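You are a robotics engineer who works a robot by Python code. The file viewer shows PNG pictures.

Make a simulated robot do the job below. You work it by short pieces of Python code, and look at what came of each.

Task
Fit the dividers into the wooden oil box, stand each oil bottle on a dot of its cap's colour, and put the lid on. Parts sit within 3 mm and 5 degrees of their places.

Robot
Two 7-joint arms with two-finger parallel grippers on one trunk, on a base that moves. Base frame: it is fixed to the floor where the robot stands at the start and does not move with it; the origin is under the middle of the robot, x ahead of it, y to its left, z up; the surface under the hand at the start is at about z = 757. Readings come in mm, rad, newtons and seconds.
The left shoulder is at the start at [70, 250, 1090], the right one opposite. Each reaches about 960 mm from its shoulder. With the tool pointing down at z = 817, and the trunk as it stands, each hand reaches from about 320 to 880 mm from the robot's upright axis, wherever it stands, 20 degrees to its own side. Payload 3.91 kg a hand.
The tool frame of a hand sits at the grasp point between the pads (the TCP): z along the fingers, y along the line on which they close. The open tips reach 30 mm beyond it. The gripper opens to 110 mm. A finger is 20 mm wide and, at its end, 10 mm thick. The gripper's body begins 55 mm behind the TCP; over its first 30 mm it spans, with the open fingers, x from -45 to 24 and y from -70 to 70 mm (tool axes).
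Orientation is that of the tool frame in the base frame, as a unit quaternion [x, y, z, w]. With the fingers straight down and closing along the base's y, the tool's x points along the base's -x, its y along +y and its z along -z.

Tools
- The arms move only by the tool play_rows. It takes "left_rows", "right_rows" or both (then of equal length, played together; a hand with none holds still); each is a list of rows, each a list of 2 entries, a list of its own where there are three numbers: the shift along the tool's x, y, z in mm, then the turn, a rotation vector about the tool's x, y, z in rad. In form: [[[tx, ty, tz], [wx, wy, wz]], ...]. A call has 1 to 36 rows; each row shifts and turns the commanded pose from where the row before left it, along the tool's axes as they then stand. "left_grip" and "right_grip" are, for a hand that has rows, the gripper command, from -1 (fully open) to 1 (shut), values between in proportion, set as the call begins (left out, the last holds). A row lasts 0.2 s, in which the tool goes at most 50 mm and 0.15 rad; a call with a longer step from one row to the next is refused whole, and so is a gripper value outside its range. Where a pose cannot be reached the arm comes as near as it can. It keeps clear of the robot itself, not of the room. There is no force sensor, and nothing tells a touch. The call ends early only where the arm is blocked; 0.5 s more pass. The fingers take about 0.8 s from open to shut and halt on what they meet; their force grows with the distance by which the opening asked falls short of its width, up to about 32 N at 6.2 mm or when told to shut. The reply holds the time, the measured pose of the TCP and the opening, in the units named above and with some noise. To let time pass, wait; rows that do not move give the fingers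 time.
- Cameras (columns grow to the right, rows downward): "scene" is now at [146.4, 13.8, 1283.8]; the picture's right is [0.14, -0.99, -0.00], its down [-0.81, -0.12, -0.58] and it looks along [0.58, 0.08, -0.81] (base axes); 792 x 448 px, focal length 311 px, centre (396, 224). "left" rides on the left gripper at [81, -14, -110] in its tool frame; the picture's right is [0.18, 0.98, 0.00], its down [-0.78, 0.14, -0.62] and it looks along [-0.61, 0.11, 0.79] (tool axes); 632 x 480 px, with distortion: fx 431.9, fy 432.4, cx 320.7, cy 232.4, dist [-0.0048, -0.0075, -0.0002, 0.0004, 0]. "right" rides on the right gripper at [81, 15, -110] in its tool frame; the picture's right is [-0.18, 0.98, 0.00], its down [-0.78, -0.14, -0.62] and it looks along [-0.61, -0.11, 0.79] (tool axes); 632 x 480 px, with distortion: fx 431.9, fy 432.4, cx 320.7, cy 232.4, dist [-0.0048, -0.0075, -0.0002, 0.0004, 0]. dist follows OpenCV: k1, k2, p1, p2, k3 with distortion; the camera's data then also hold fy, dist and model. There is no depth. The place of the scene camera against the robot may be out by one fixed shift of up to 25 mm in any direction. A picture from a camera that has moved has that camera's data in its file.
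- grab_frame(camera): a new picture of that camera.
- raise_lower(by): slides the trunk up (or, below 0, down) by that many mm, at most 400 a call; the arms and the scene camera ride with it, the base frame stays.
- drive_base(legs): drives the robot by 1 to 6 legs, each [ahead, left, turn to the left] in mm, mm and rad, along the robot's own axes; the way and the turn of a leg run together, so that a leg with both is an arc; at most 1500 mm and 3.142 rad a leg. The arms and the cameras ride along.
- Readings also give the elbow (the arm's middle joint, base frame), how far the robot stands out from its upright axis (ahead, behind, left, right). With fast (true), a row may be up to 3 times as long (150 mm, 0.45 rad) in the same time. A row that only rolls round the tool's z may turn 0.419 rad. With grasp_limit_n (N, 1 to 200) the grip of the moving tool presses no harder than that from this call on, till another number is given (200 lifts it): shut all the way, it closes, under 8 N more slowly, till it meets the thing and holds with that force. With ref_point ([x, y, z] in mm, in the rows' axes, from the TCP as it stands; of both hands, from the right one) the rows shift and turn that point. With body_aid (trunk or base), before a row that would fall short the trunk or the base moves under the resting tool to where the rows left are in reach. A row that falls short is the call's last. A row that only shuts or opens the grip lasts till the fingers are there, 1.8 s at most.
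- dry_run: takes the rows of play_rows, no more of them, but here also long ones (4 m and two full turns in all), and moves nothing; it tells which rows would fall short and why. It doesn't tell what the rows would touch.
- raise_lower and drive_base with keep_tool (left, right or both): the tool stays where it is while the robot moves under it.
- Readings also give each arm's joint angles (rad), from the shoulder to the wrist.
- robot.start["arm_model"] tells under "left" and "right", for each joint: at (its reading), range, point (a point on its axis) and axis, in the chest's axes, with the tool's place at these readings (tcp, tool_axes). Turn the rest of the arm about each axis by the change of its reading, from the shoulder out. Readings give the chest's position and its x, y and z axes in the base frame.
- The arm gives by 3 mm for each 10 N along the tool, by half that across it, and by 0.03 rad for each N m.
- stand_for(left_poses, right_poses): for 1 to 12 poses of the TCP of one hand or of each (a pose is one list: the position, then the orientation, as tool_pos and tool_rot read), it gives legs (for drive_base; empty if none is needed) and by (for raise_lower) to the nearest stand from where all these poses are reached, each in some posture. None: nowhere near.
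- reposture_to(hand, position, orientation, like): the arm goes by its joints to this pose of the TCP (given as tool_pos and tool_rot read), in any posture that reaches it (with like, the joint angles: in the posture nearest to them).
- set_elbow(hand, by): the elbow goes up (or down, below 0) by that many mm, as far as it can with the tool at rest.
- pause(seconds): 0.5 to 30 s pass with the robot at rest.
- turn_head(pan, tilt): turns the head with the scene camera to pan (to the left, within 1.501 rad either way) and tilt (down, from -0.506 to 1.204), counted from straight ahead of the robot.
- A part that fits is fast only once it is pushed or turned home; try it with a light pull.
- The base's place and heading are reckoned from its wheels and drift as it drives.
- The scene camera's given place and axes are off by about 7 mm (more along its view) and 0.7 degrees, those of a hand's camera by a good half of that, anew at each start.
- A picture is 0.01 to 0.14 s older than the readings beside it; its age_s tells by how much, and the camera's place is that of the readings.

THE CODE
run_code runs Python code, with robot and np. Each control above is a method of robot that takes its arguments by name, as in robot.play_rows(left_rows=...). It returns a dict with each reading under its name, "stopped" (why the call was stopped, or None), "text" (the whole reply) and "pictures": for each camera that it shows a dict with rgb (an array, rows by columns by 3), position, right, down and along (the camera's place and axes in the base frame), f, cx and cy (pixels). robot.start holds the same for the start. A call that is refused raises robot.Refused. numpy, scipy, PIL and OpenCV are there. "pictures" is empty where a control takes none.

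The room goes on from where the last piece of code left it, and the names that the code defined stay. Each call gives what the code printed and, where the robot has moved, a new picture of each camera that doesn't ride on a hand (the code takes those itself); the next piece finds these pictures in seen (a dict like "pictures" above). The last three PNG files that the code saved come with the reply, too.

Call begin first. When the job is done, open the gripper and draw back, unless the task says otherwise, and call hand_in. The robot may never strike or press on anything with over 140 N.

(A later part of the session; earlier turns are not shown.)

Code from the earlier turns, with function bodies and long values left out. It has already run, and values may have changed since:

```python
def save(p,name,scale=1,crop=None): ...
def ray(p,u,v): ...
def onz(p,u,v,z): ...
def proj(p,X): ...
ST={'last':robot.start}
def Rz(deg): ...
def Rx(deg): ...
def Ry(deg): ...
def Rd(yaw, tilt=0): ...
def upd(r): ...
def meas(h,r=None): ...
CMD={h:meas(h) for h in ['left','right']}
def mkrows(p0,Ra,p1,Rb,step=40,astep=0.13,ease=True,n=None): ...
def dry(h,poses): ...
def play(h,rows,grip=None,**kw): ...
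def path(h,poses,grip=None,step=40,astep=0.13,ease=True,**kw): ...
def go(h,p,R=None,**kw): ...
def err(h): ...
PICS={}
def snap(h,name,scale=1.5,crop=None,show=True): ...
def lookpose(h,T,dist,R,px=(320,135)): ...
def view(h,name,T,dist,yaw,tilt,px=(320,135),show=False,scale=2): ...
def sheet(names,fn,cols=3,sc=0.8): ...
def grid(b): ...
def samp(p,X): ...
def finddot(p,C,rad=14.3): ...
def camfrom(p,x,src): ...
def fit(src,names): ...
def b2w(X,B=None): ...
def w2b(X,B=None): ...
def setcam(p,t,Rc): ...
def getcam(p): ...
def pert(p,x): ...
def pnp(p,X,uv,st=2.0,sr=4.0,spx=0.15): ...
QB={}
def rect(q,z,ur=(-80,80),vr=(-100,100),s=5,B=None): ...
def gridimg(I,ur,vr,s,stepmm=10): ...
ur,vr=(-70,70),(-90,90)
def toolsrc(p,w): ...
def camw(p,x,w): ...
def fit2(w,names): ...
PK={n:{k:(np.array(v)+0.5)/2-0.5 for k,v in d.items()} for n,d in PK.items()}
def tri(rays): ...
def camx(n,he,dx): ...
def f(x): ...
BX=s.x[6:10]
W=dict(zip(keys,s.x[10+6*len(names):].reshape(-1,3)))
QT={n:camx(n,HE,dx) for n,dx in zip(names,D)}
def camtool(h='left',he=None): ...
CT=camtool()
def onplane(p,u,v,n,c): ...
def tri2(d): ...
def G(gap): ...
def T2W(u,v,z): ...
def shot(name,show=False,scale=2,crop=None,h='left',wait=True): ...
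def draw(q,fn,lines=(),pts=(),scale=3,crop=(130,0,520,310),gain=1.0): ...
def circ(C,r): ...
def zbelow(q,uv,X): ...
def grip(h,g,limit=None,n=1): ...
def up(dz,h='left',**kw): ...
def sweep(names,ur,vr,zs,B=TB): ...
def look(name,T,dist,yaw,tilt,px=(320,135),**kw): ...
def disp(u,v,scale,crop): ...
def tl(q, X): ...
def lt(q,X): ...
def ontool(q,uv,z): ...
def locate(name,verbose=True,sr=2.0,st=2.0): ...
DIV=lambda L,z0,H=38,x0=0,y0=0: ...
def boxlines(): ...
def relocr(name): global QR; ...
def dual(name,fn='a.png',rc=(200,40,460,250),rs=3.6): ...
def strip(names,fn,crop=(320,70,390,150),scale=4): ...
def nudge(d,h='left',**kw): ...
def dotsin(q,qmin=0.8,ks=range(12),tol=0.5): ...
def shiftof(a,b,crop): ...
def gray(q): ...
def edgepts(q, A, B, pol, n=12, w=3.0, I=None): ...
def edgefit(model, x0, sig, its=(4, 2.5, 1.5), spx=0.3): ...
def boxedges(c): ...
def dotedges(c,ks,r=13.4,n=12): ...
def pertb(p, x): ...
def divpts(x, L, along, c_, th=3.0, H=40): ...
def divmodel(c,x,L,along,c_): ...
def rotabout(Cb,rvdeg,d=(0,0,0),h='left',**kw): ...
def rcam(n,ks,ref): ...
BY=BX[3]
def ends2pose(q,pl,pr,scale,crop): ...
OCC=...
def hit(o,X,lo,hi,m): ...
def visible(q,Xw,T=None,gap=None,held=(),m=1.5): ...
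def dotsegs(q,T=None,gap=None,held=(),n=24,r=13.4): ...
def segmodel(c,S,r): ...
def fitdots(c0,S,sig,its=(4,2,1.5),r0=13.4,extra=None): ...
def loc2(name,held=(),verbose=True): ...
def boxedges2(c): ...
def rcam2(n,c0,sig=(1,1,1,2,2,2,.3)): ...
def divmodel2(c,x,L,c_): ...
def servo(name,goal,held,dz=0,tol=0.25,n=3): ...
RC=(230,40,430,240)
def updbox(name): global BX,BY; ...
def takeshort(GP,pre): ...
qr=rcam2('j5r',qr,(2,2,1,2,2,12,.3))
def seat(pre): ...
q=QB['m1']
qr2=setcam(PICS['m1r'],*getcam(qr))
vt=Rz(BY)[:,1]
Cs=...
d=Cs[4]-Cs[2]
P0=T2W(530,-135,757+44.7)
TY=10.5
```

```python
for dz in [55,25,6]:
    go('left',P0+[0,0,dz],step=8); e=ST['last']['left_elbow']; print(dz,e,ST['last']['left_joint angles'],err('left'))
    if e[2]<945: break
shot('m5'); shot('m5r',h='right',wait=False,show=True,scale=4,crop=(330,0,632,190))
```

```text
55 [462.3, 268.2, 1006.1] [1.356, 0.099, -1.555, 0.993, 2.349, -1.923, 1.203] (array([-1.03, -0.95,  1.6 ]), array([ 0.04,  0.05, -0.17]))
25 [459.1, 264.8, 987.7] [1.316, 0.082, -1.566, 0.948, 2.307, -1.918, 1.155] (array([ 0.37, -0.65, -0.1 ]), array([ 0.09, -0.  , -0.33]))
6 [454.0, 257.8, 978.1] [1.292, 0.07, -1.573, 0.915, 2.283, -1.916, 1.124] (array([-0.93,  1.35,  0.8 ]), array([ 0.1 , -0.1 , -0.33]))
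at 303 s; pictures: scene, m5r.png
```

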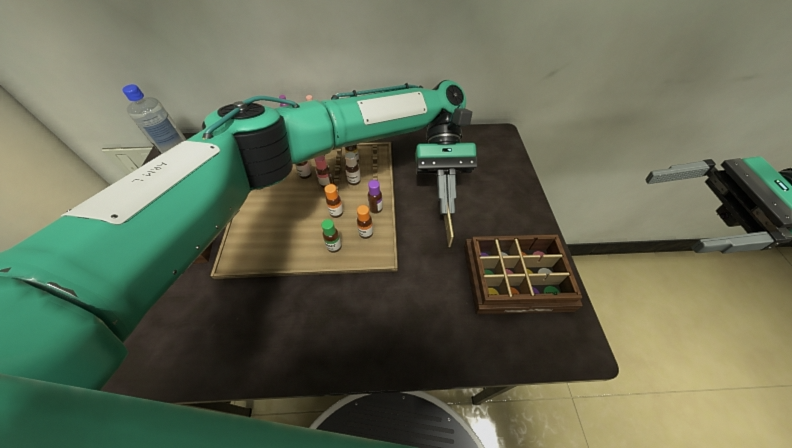

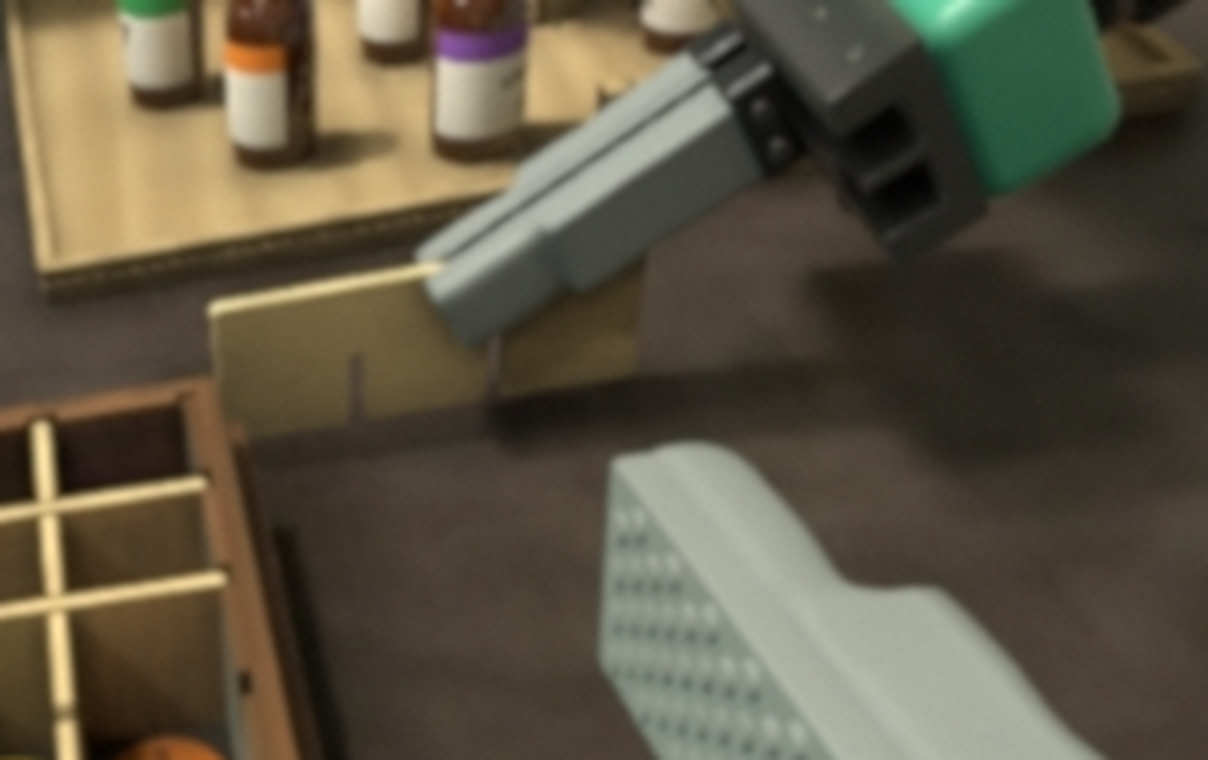

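```python
nm=['m5r']
for i,dz in enumerate([3,1,-1]):
    go('left',P0+[0,0,dz],step=1.5); q=shot('m6_%d'%i); shot('m6r%d'%i,h='right',wait=False); nm.append('m6r%d'%i)
    print(dz,err('left')[0],q['T'][0]-CMD['left'][0],shiftof(nm[-2],nm[-1],(378,68,420,92)))
save(np.vstack([draw(PICS[n],None,scale=5,crop=(370,60,520,120),gain=1.5) for n in nm]),'a.png')
```

```text
3 [-1.03 -0.55  0.7 ] [-0.17 -0.14 -0.18] (array([-0.26,  3.4 ], dtype=float32), 0.958)
1 [ 0.07 -0.45  1.  ] [ 0.02 -0.04  0.87] (array([0.01, 0.86], dtype=float32), 0.997)
-1 [-0.13  0.05  1.1 ] [-0.07 -0.36  0.75] (array([0.28, 2.01], dtype=float32), 0.98)
at 306 s; pictures: scene, a.png
```

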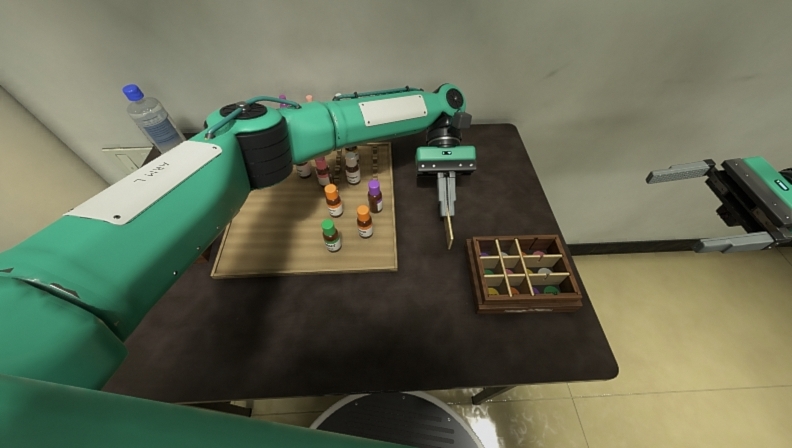

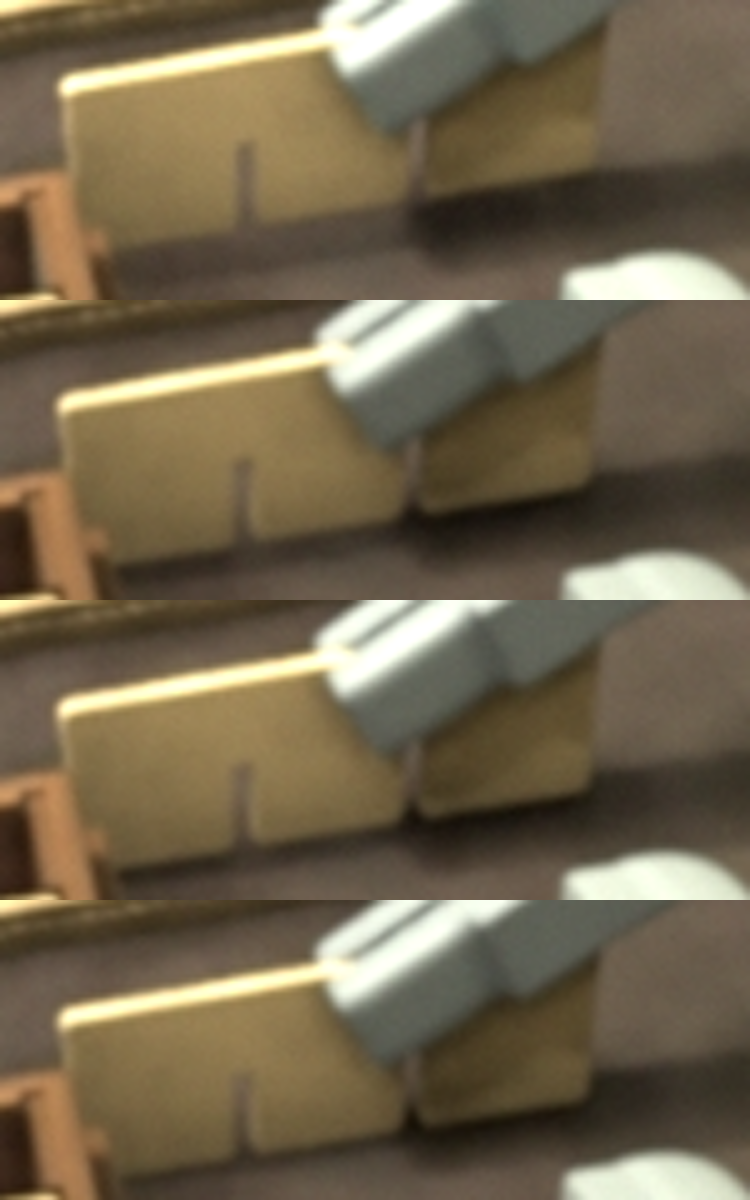

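```python
go('left',P0+[0,0,-2.5],step=1.5); q=shot('m7'); shot('m7r',h='right',wait=False)
print(err('left')[0],q['T'][0]-CMD['left'][0],shiftof('m6r2','m7r',(378,72,420,96)))
print(grip('left',G(7)))
q=shot('m8'); shot('m8r',h='right',wait=False); print(shiftof('m7r','m8r',(378,72,420,96)),q['T'][0]-CMD['left'][0])
strip(['m5','m7','m8'],'b.png',crop=(280,0,420,300),scale=2.5)
```

```text
[-0.63 -0.75  1.  ] [ 0.34 -0.68  0.45] (array([0.34, 0.16], dtype=float32), 0.978)
6.5
(array([-0.02,  0.01], dtype=float32), 1.0) [ 0.36 -0.39  0.46]
at 308 s; pictures: scene, b.png
```

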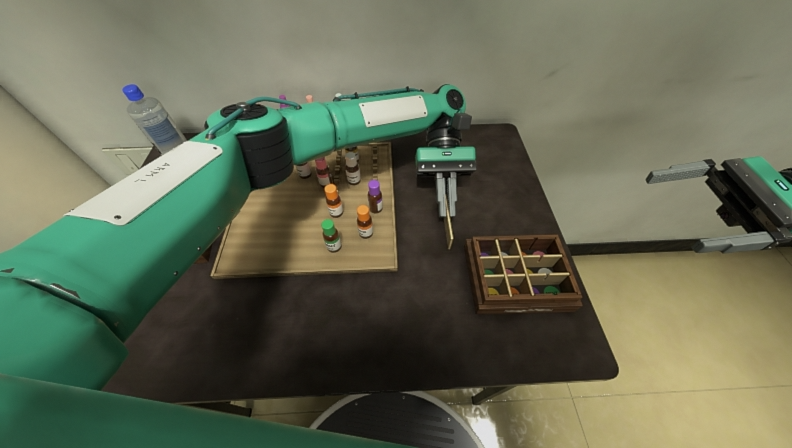

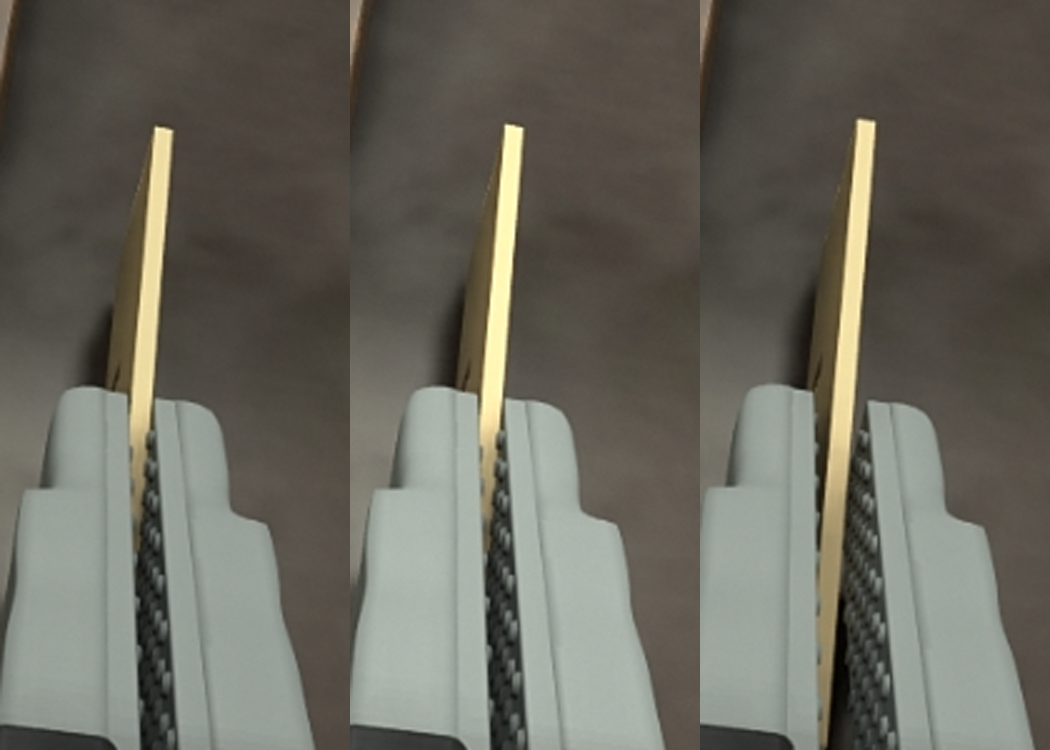

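```python
print(grip('left',G(11)))
P1=P0-29*Rz(TY)[:,0]; P1[2]=756+48.7
go('left',P1,Rd(TY),step=3,astep=0.05)
q=shot('m9'); print(err('left'))
draw(q,'a.png',[tl(q,[[-52.6,0,8.7],[52.6,0,8.7]])],pts=[tl(q,[x,0,8.7]) for x in (-52.6,52.6)],scale=3.3,crop=(240,0,440,310))
shot('m9r',h='right',wait=False,show=True,scale=4,crop=(330,0,632,190))
```

```text
10.7
(array([ 0.49, -0.96, -0.7 ]), array([ 0.35, -0.08, -0.29]))
at 315 s; pictures: scene, a.png, m9r.png
```

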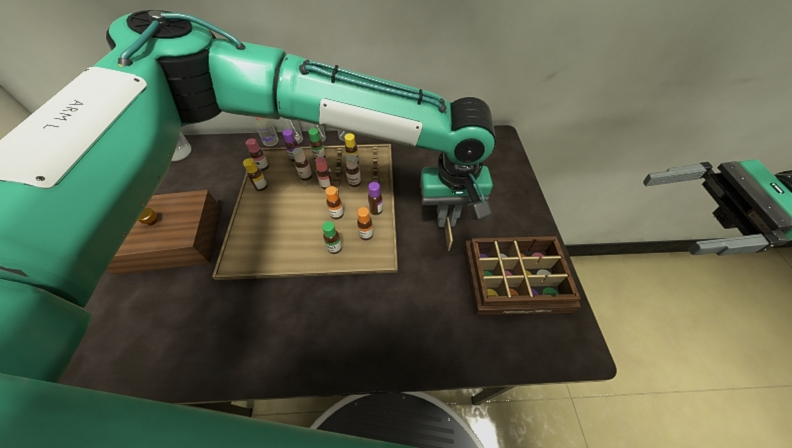

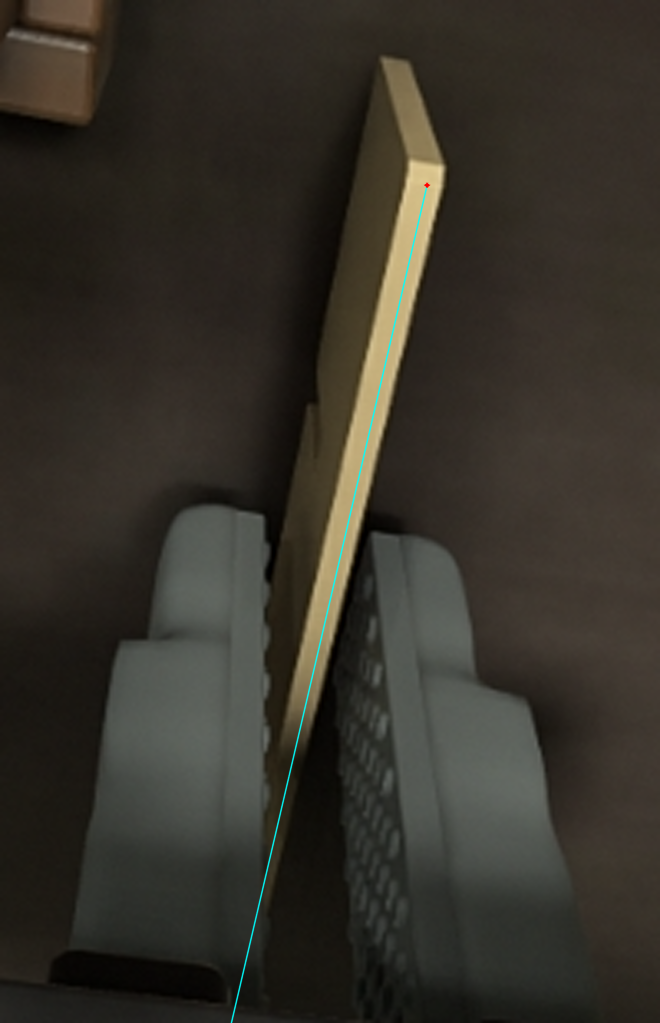

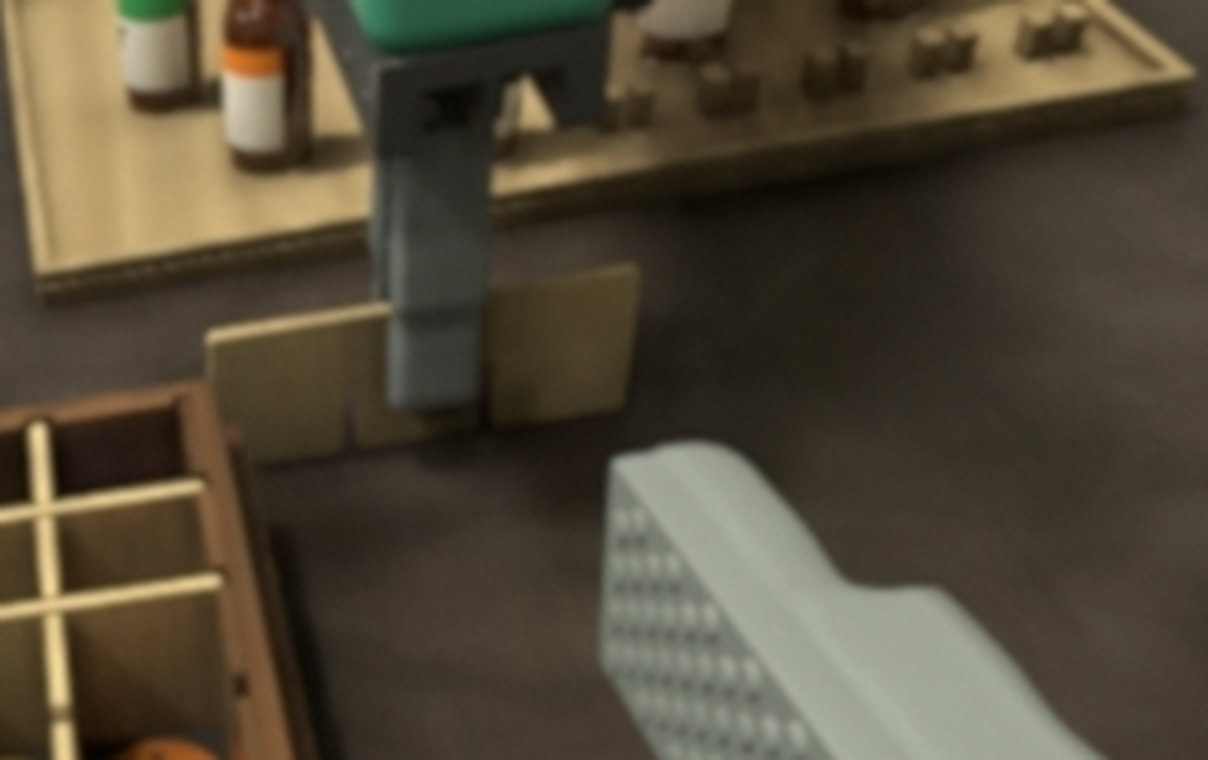

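```python
print(grip('left',1,limit=7),grip('left',1,limit=200))
shot('n0')
up(10,step=4); go('left',(*CMD['left'][0][:2],BX[2]+108),step=12)
shot('n1')
go('left',b2w([3,-36,108]),Rd(BY),step=15)
HC=[([-52,-2,8],[56,2,50])]
q=shot('n2'); q=loc2('n2',HC); shot('n2r',h='right',wait=False); print(ST['last']['left_finger_gap'])
draw(PICS['n2r'],'a.png',scale=5,crop=(230,40,430,240),gain=1.3)
strip(['m9','n0','n1','n2'],'b.png',crop=(325,5,395,150),scale=5)
```

```text
2.2 2.1
n2 n 73 med 0.10 corr [-0.96  0.39 -0.31 -0.05 -0.75  0.25  0.16] tcp [  1.65 -35.31 106.89] cmd [  3. -36. 108.]
2.1
at 323 s; pictures: scene, a.png, b.png
```

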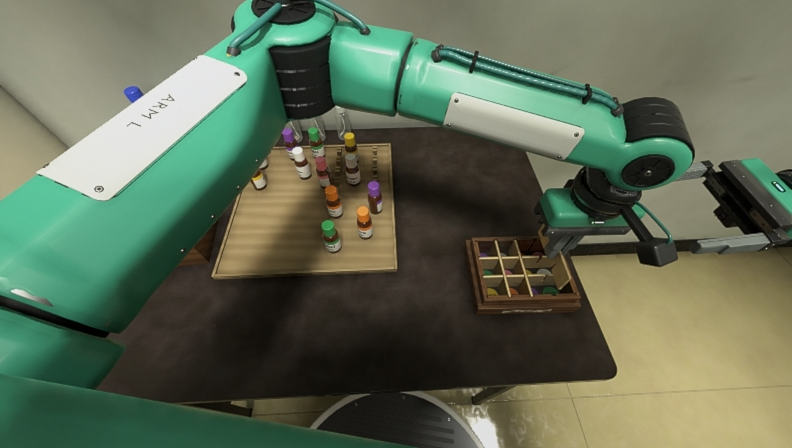

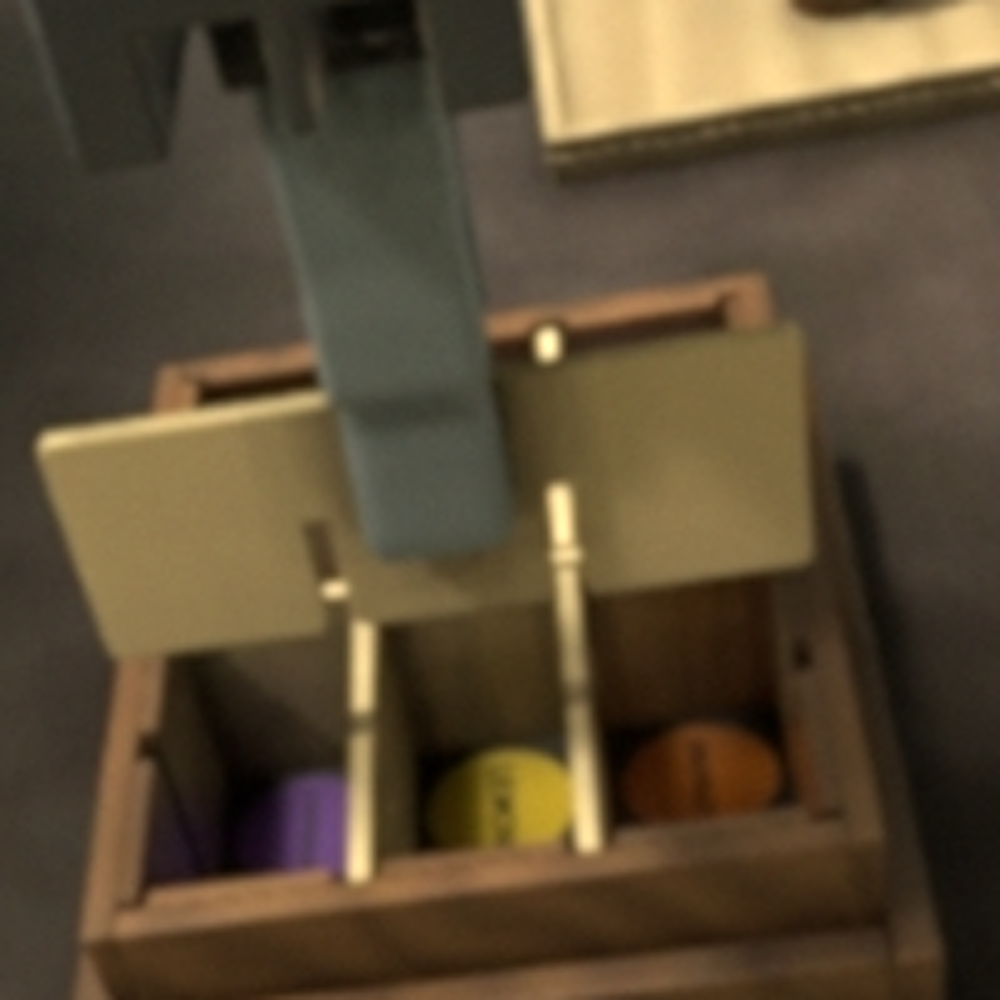

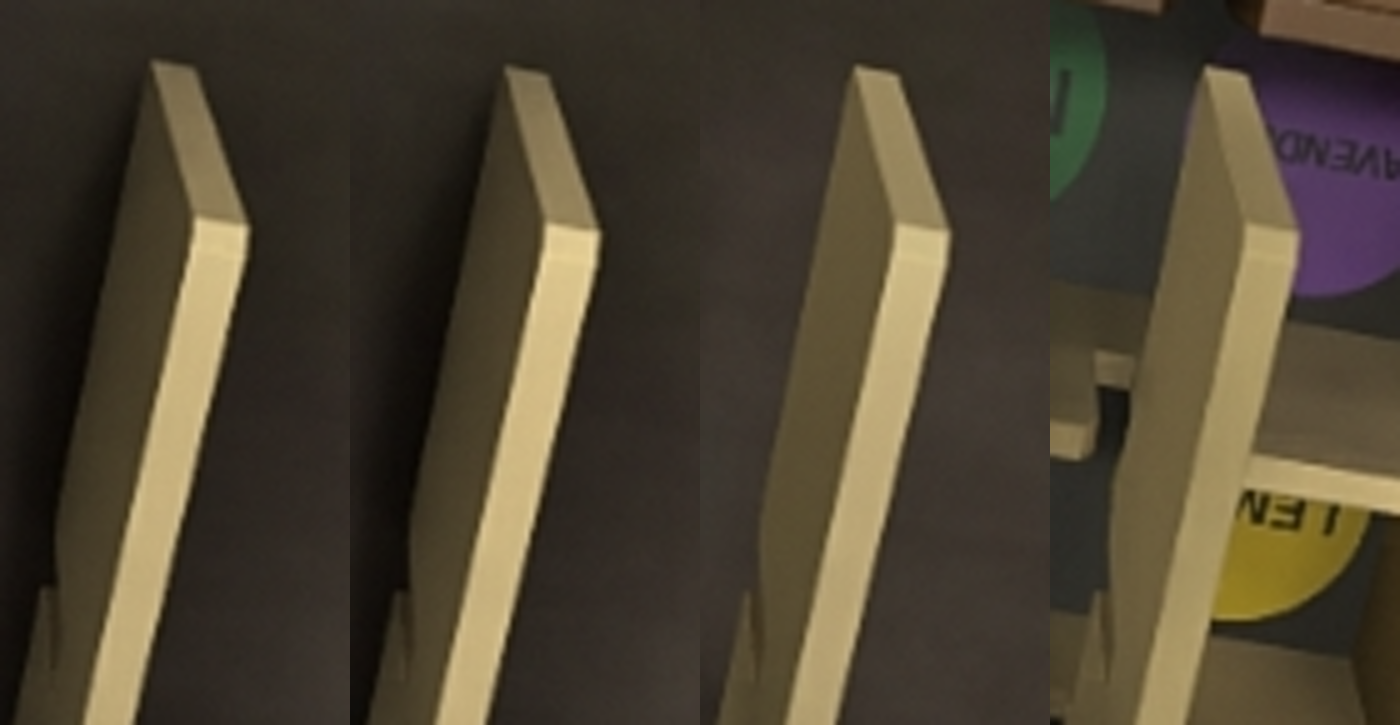

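```python
for uv,z in [((1272-1050,226),8.7),((1226-1050,70),48.7)]:
    print(onplane(CT,*disp(*uv,5,(325,5)),(0,0,1),z))
nudge([0,0,-14],step=4)
q=shot('n3'); q=loc2('n3',HC); shot('n3r',h='right',wait=False)
qr=rcam2('n3r',qr,(1,1,1,2,2,3,.3))
def divmodel3(c,x,L,c_):
    F=divpts(x,L,'u',c_); g=x[3]; h=L/2+g; H=20+g; C=F(0,0,0)
    return [(c,F(-h,0,15),F(-h,0,-12),C,10),(c,F(h,0,15),F(h,0,-12),C,10),
            (c,F(-h+4,1.5,H),F(-20,1.5,H),C,10),(c,F(-44,-1.5,-H),F(-24,-1.5,-H),C,6),(c,F(-11,-1.5,-H),F(11,-1.5,-H),C,6),(c,F(24,-1.5,-H),F(46,-1.5,-H),C,6)]
x,per=edgefit(lambda x:divmodel3(qr,x,105.3,w2b(q['T'][0])[1]),[0,64,0,0],[3,3,3,1],its=(2.5,2,1.5)); print(x,per)
F=divpts(x,105.3,'u',w2b(q['T'][0])[1])
draw(qr,'a.png',boxlines()+[[F(52.65,0,20),F(52.65,-1.5,-20),F(-52.65,-1.5,-20),F(-52.65,0,20),F(52.65,0,20)]],scale=5,crop=(230,40,430,240),gain=1.3)
```

```text
[54.07 -0.34  8.7 ]
[53.34  0.17 48.7 ]
n3 n 68 med 0.10 corr [-1.62  0.21 -0.78 -0.22 -0.83  0.25  0.17] tcp [  1.85 -34.62  93.7 ] cmd [  3. -36.  94.]
rcam [ 0.52  0.46 -0.08 -4.44 -1.8   1.21 -0.04] [0.29, 0.06, 0.13, -0.35, 0.77, -0.2, 0.1, 0.64, -0.06, 0.33, -0.32]
[ 1.4  66.28  0.5   0.88] [0.33, 0.22, -0.43, -0.69, -0.4, 0.14]
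at 325 s; pictures: scene, a.png
```

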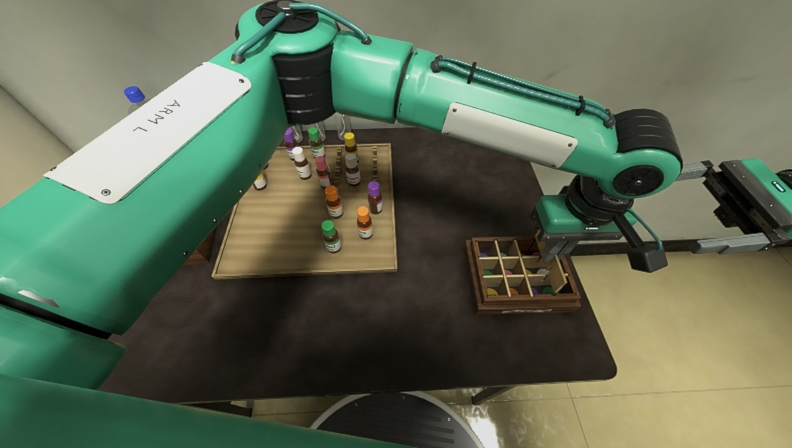

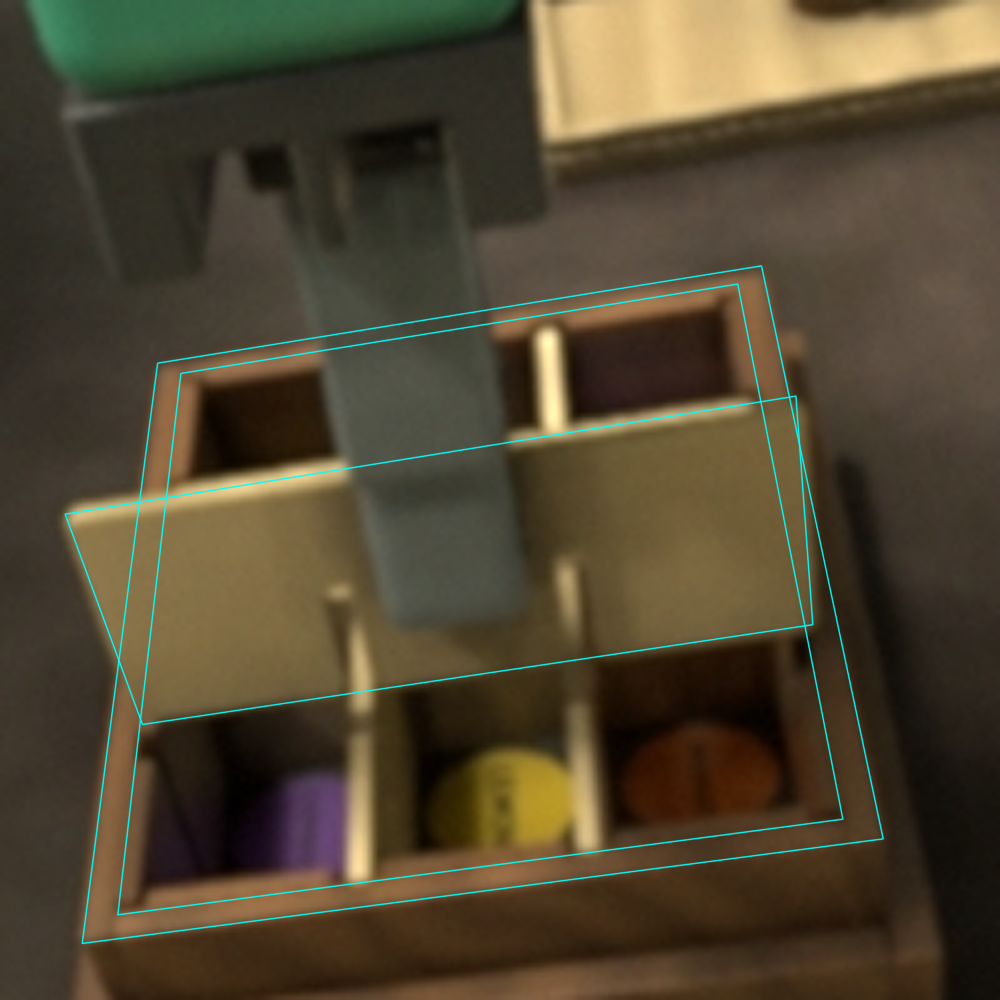

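```python
rotabout([1,-35,45],[0,0.6,0],[-1.15,-0.5,-1.5],step=2)
shot('n4'); q=loc2('n4',HC); print(w2b(tl(q,[[54.07,-0.2,8.7],[53.34,0,48.7],[53.34-105.3,0,46.9]])))
e=np.array([-52.6,-35.2])-w2b(tl(q,[53.34,0,48.7]))[:2]; print(e)
nudge([e[0]*0.8,e[1]*0.8,-1],step=2)
nudge([0,0,-6],step=1.5)
dual('n5',rc=RC,rs=4.2); q=loc2('n5',HC); strip(['n2','n3','n4','n5'],'b.png',crop=(325,5,395,150),scale=4)
```

```text
n4 n 62 med 0.10 corr [-0.69  0.4  -0.49 -0.08 -1.12 -0.12  0.23] tcp [  1.16 -35.65  92.13] cmd [  2.36 -36.5   92.48]
[[-52.99 -35.79  83.93]
 [-52.62 -35.59  43.92]
 [ 52.69 -35.72  44.76]]
[0.02 0.39]
err (array([-0.35, -0.17,  0.59]), array([-0.06, -0.03, -0.07])) gap 2.1
n5 n 60 med 0.09 corr [-1.14  0.16 -0.18  0.4  -0.15 -0.61  0.18] tcp [  1.3  -35.9   85.54] cmd [  2.38 -36.19  85.48]
at 329 s; pictures: scene, a.png, b.png
```

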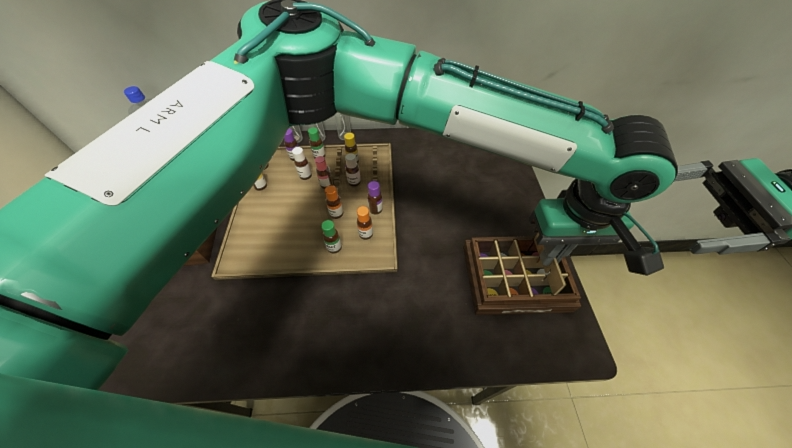

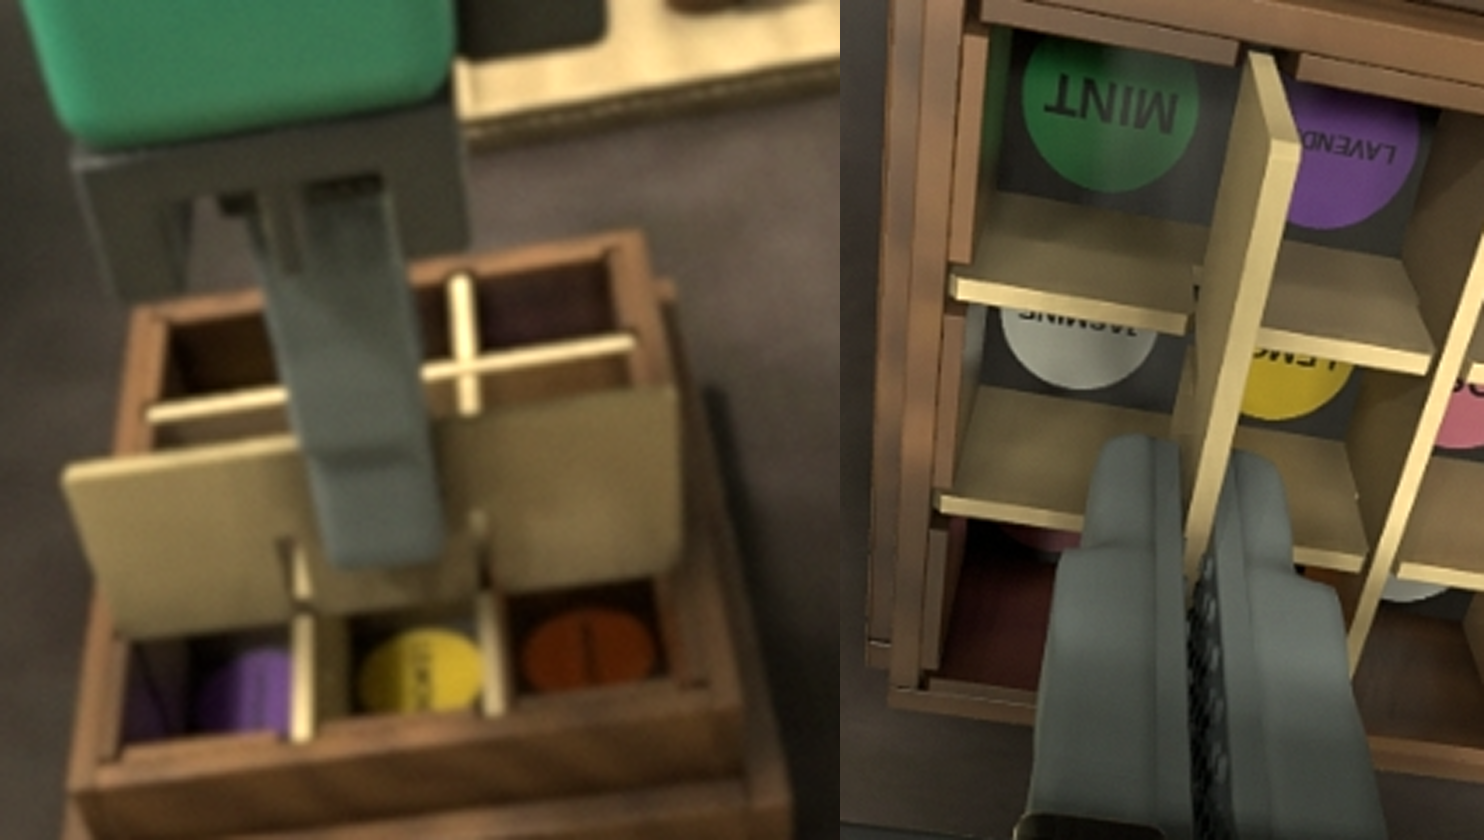

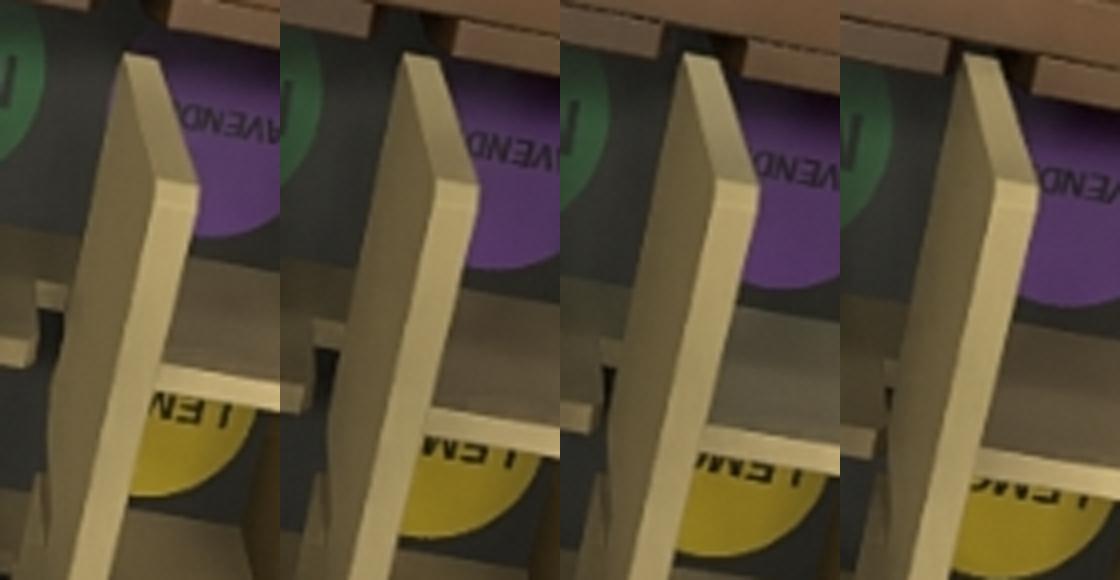

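```python
nudge([-0.3,0.6,-13],step=2.5)
shot('n6'); q=loc2('n6',HC)
nudge([0,0,-8],step=1.5)
dual('n7',rc=RC,rs=4.2); q=loc2('n7',HC); strip(['n2','n5','n6','n7'],'b.png',crop=(325,5,395,150),scale=4)
```

```text
n6 n 47 med 0.09 corr [-1.46  0.14 -0.69  0.42 -0.08 -0.25  0.17] tcp [  0.22 -35.25  72.12] cmd [  2.08 -35.59  72.48]
err (array([-0.35, -0.51, -0.41]), array([-0.06, -0.03, -0.07])) gap 2.1
n7 n 44 med 0.09 corr [-0.57  0.44 -0.67  0.27 -0.31 -0.44  0.16] tcp [  0.92 -35.13  63.76] cmd [  2.08 -35.59  64.48]
at 333 s; pictures: scene, a.png, b.png
```

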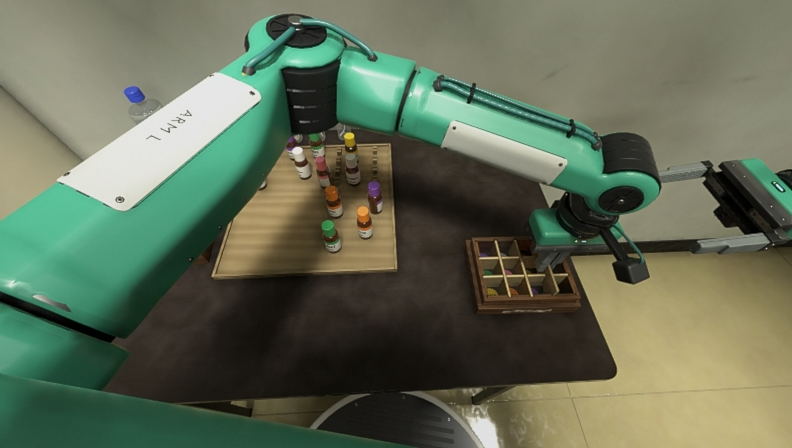

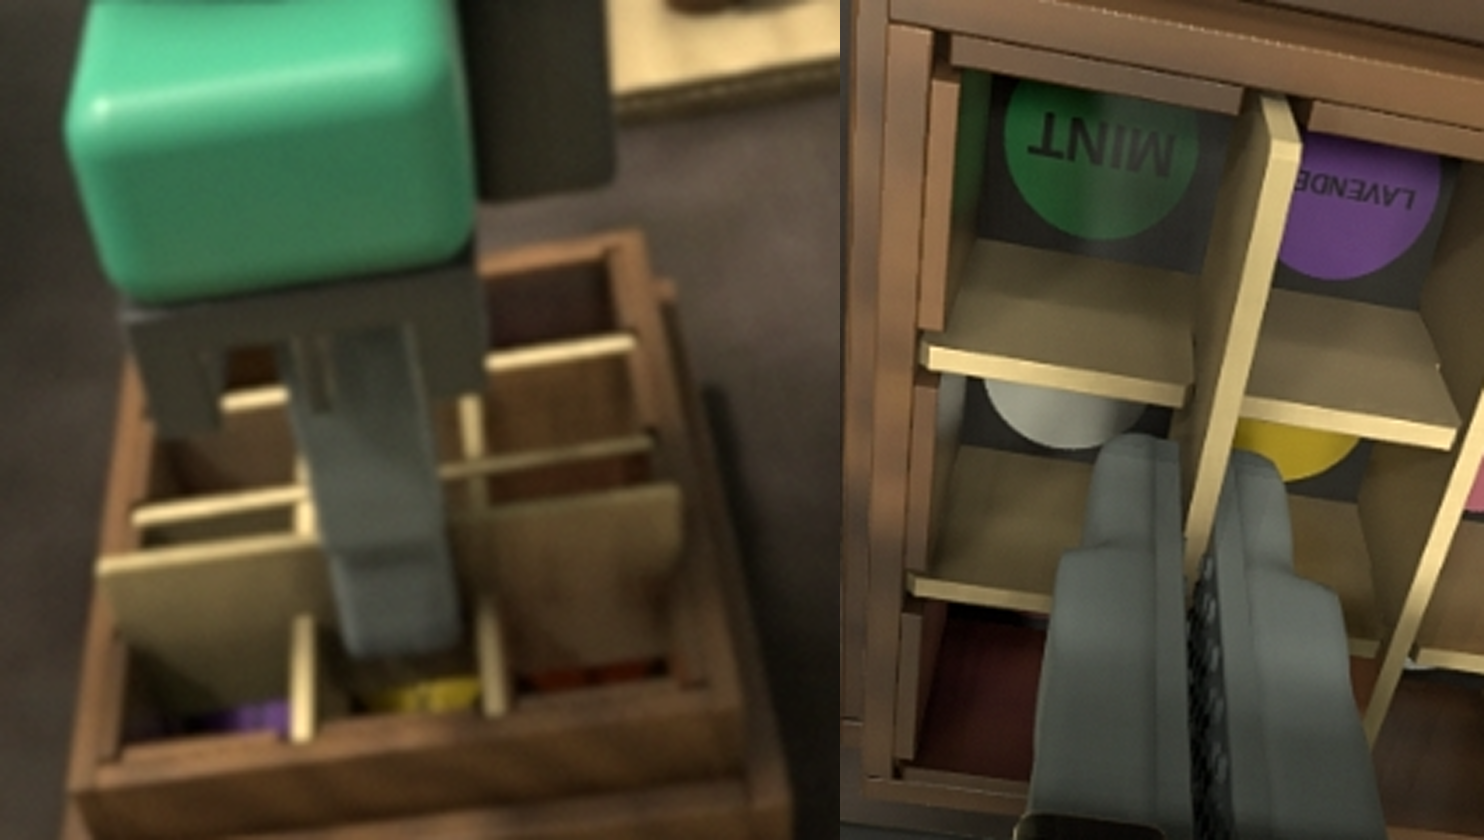

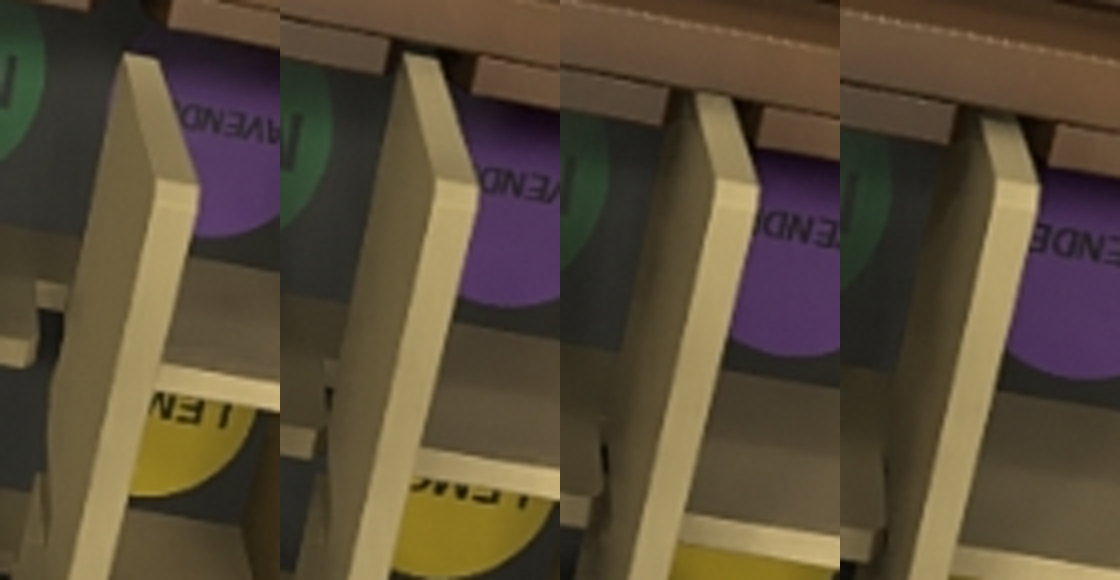

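```python
nudge([0,0,-13],step=2.5); nudge([0,0,-3],step=1.5)
shot('n8'); loc2('n8',HC)
nudge([0,0,-2.2],step=1.5)
shot('n9'); q=loc2('n9',HC)
nudge([0,0,1.5],step=3); print(grip('left',G(14)))
up(50,step=12); up(60)
OCC.append(([-53,-36.5,0],[53,-33.5,40]))
grip('left',G(100))
q=look('o0',b2w([0,0,20]),270,10,22,px=(325,125))
q2=updbox('o0')
save(gridimg(rect(q2,40,ur,vr,6.5)*1.3,ur,vr,6.5),'a.png')
shot('o0r',h='right',wait=False,show=True,scale=5,crop=(230,70,430,280))
```

```text
n8 n 34 med 0.09 corr [-1.01  0.32 -0.08  0.19 -0.05  0.68  0.15] tcp [  0.46 -34.32  48.07] cmd [  2.08 -35.59  48.48]
n9 n 36 med 0.08 corr [-1.27  0.7  -0.02  0.28 -0.4   0.55  0.18] tcp [  0.22 -34.77  47.58] cmd [  2.08 -35.59  46.28]
14.4
box n 194 med 0.10 shift [ 0.75 -0.7   0.55] dyaw -0.08
[ 422.91 -172.4   764.34    9.86]
at 344 s; pictures: scene, a.png, o0r.png
```

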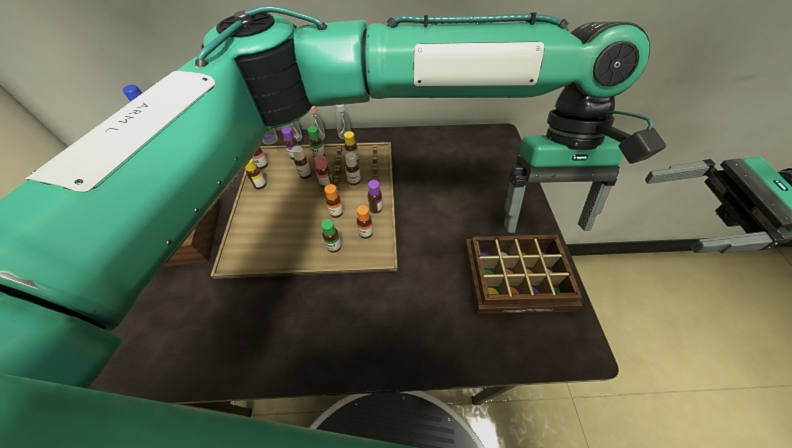

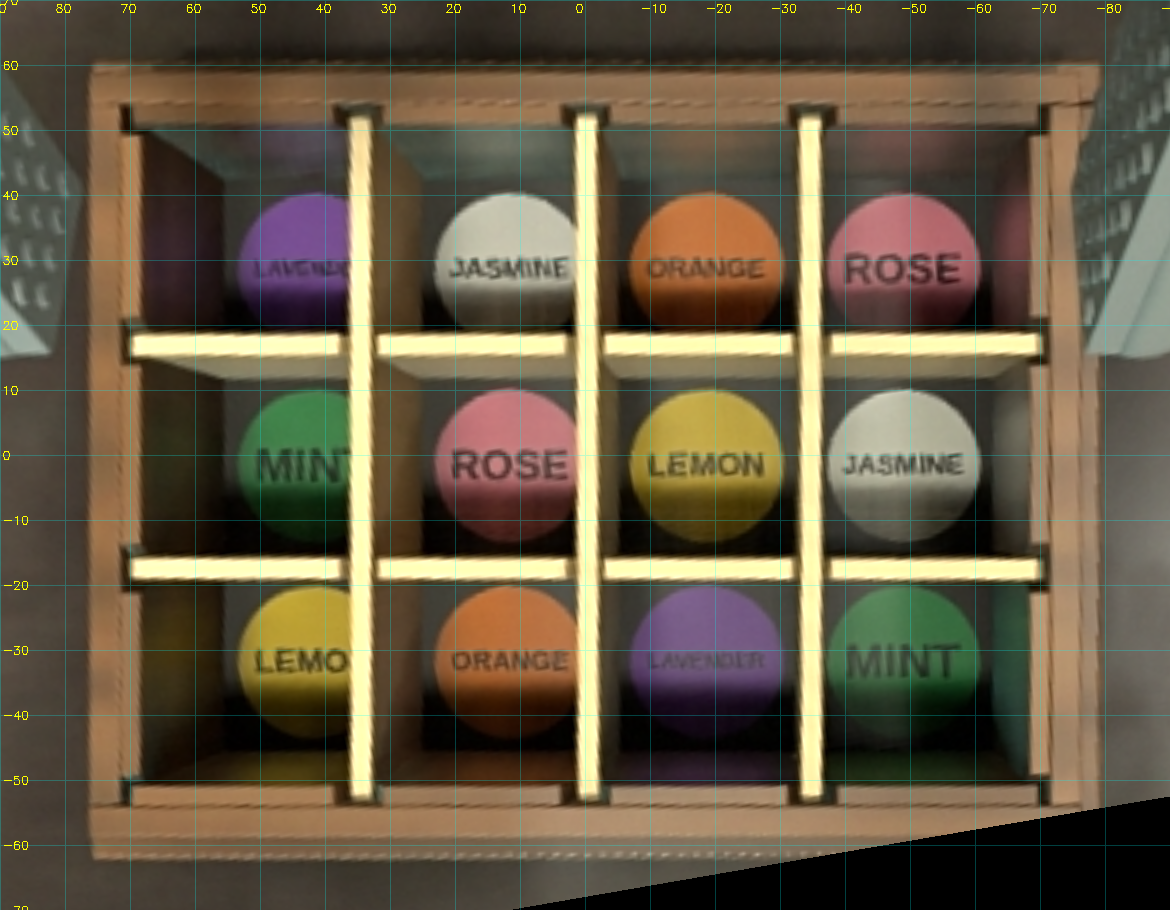

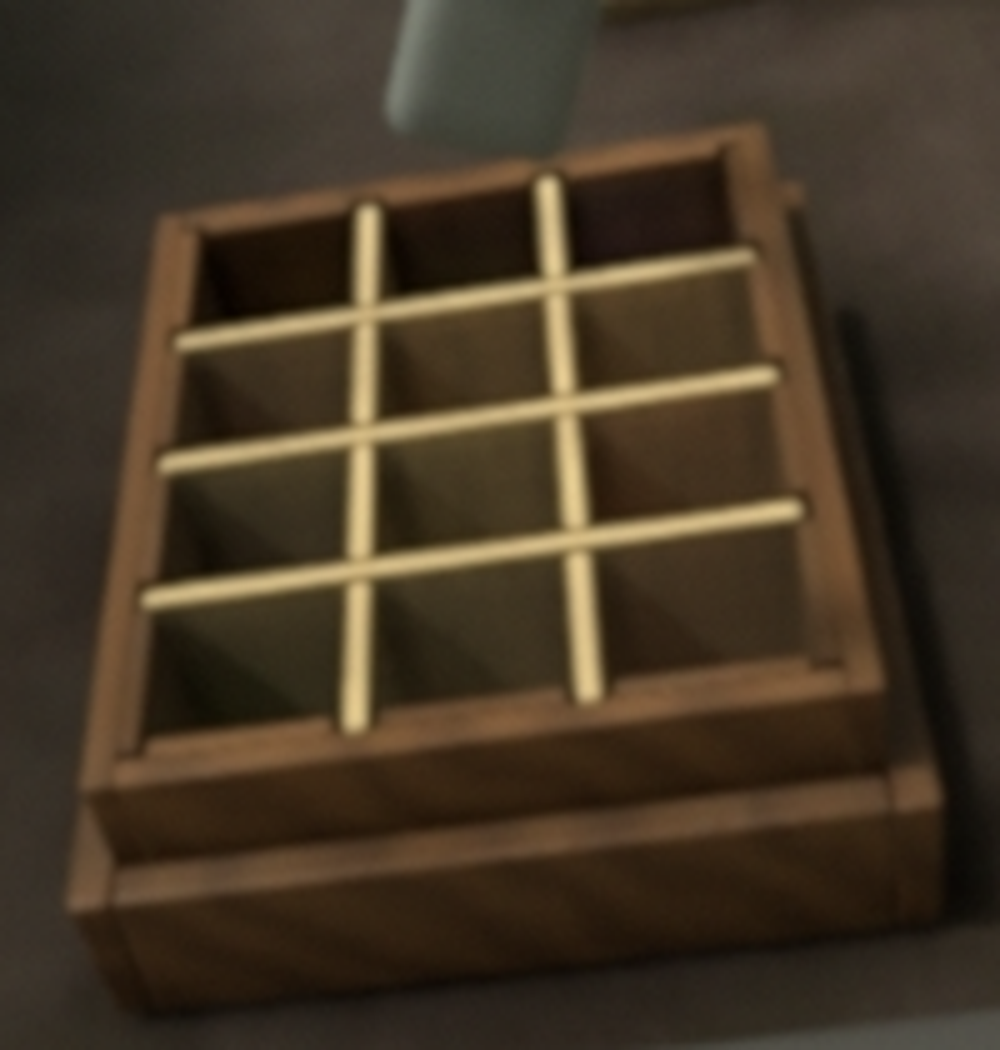

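```python
BX[:2]=(BX[:2]+np.array([422.16,-171.7]))/2+np.array([0.2,-0.1])
ZT=835.5; GY=BY-45
BOT={k:W[k].copy() for k in ['g1','g2','k1','k2','o1','o2','p1','p2','w1','w2','y1','y2']}
for k in BOT: # re-triangulate at the common cap height
    BOT[k]=np.mean([onz(QT[n],*PK[n][k],ZT) for n in PK if k in PK[n]],0)
def hover(k,yaw=None):
    yaw=GY if yaw is None else yaw
    B=BOT[k]; p=CMD['left'][0]
    zs=ZT+75
    ps=[]
    if p[2]<zs-5: ps.append((np.array([p[0],p[1],zs]),CMD['left'][1]))
    ps+=[(np.array([B[0],B[1],zs]),Rd(yaw))]
    path('left',ps,grip=G(38))
    go('left',(B[0],B[1],ZT+45),step=15)
    return shot(k+'_h')
q=hover('w1'); print(err('left'))
draw(q,'a.png',[circ(BOT['w1'],11),circ(BOT['w1']-[0,0,20],11),circ(BOT['w1']-[0,0,71],14.3)],scale=4,crop=(220,50,440,270))
```

```text
(array([-0.47, -0.69,  1.  ]), array([0.25, 0.04, 0.23]))
at 348 s; pictures: scene, a.png
```

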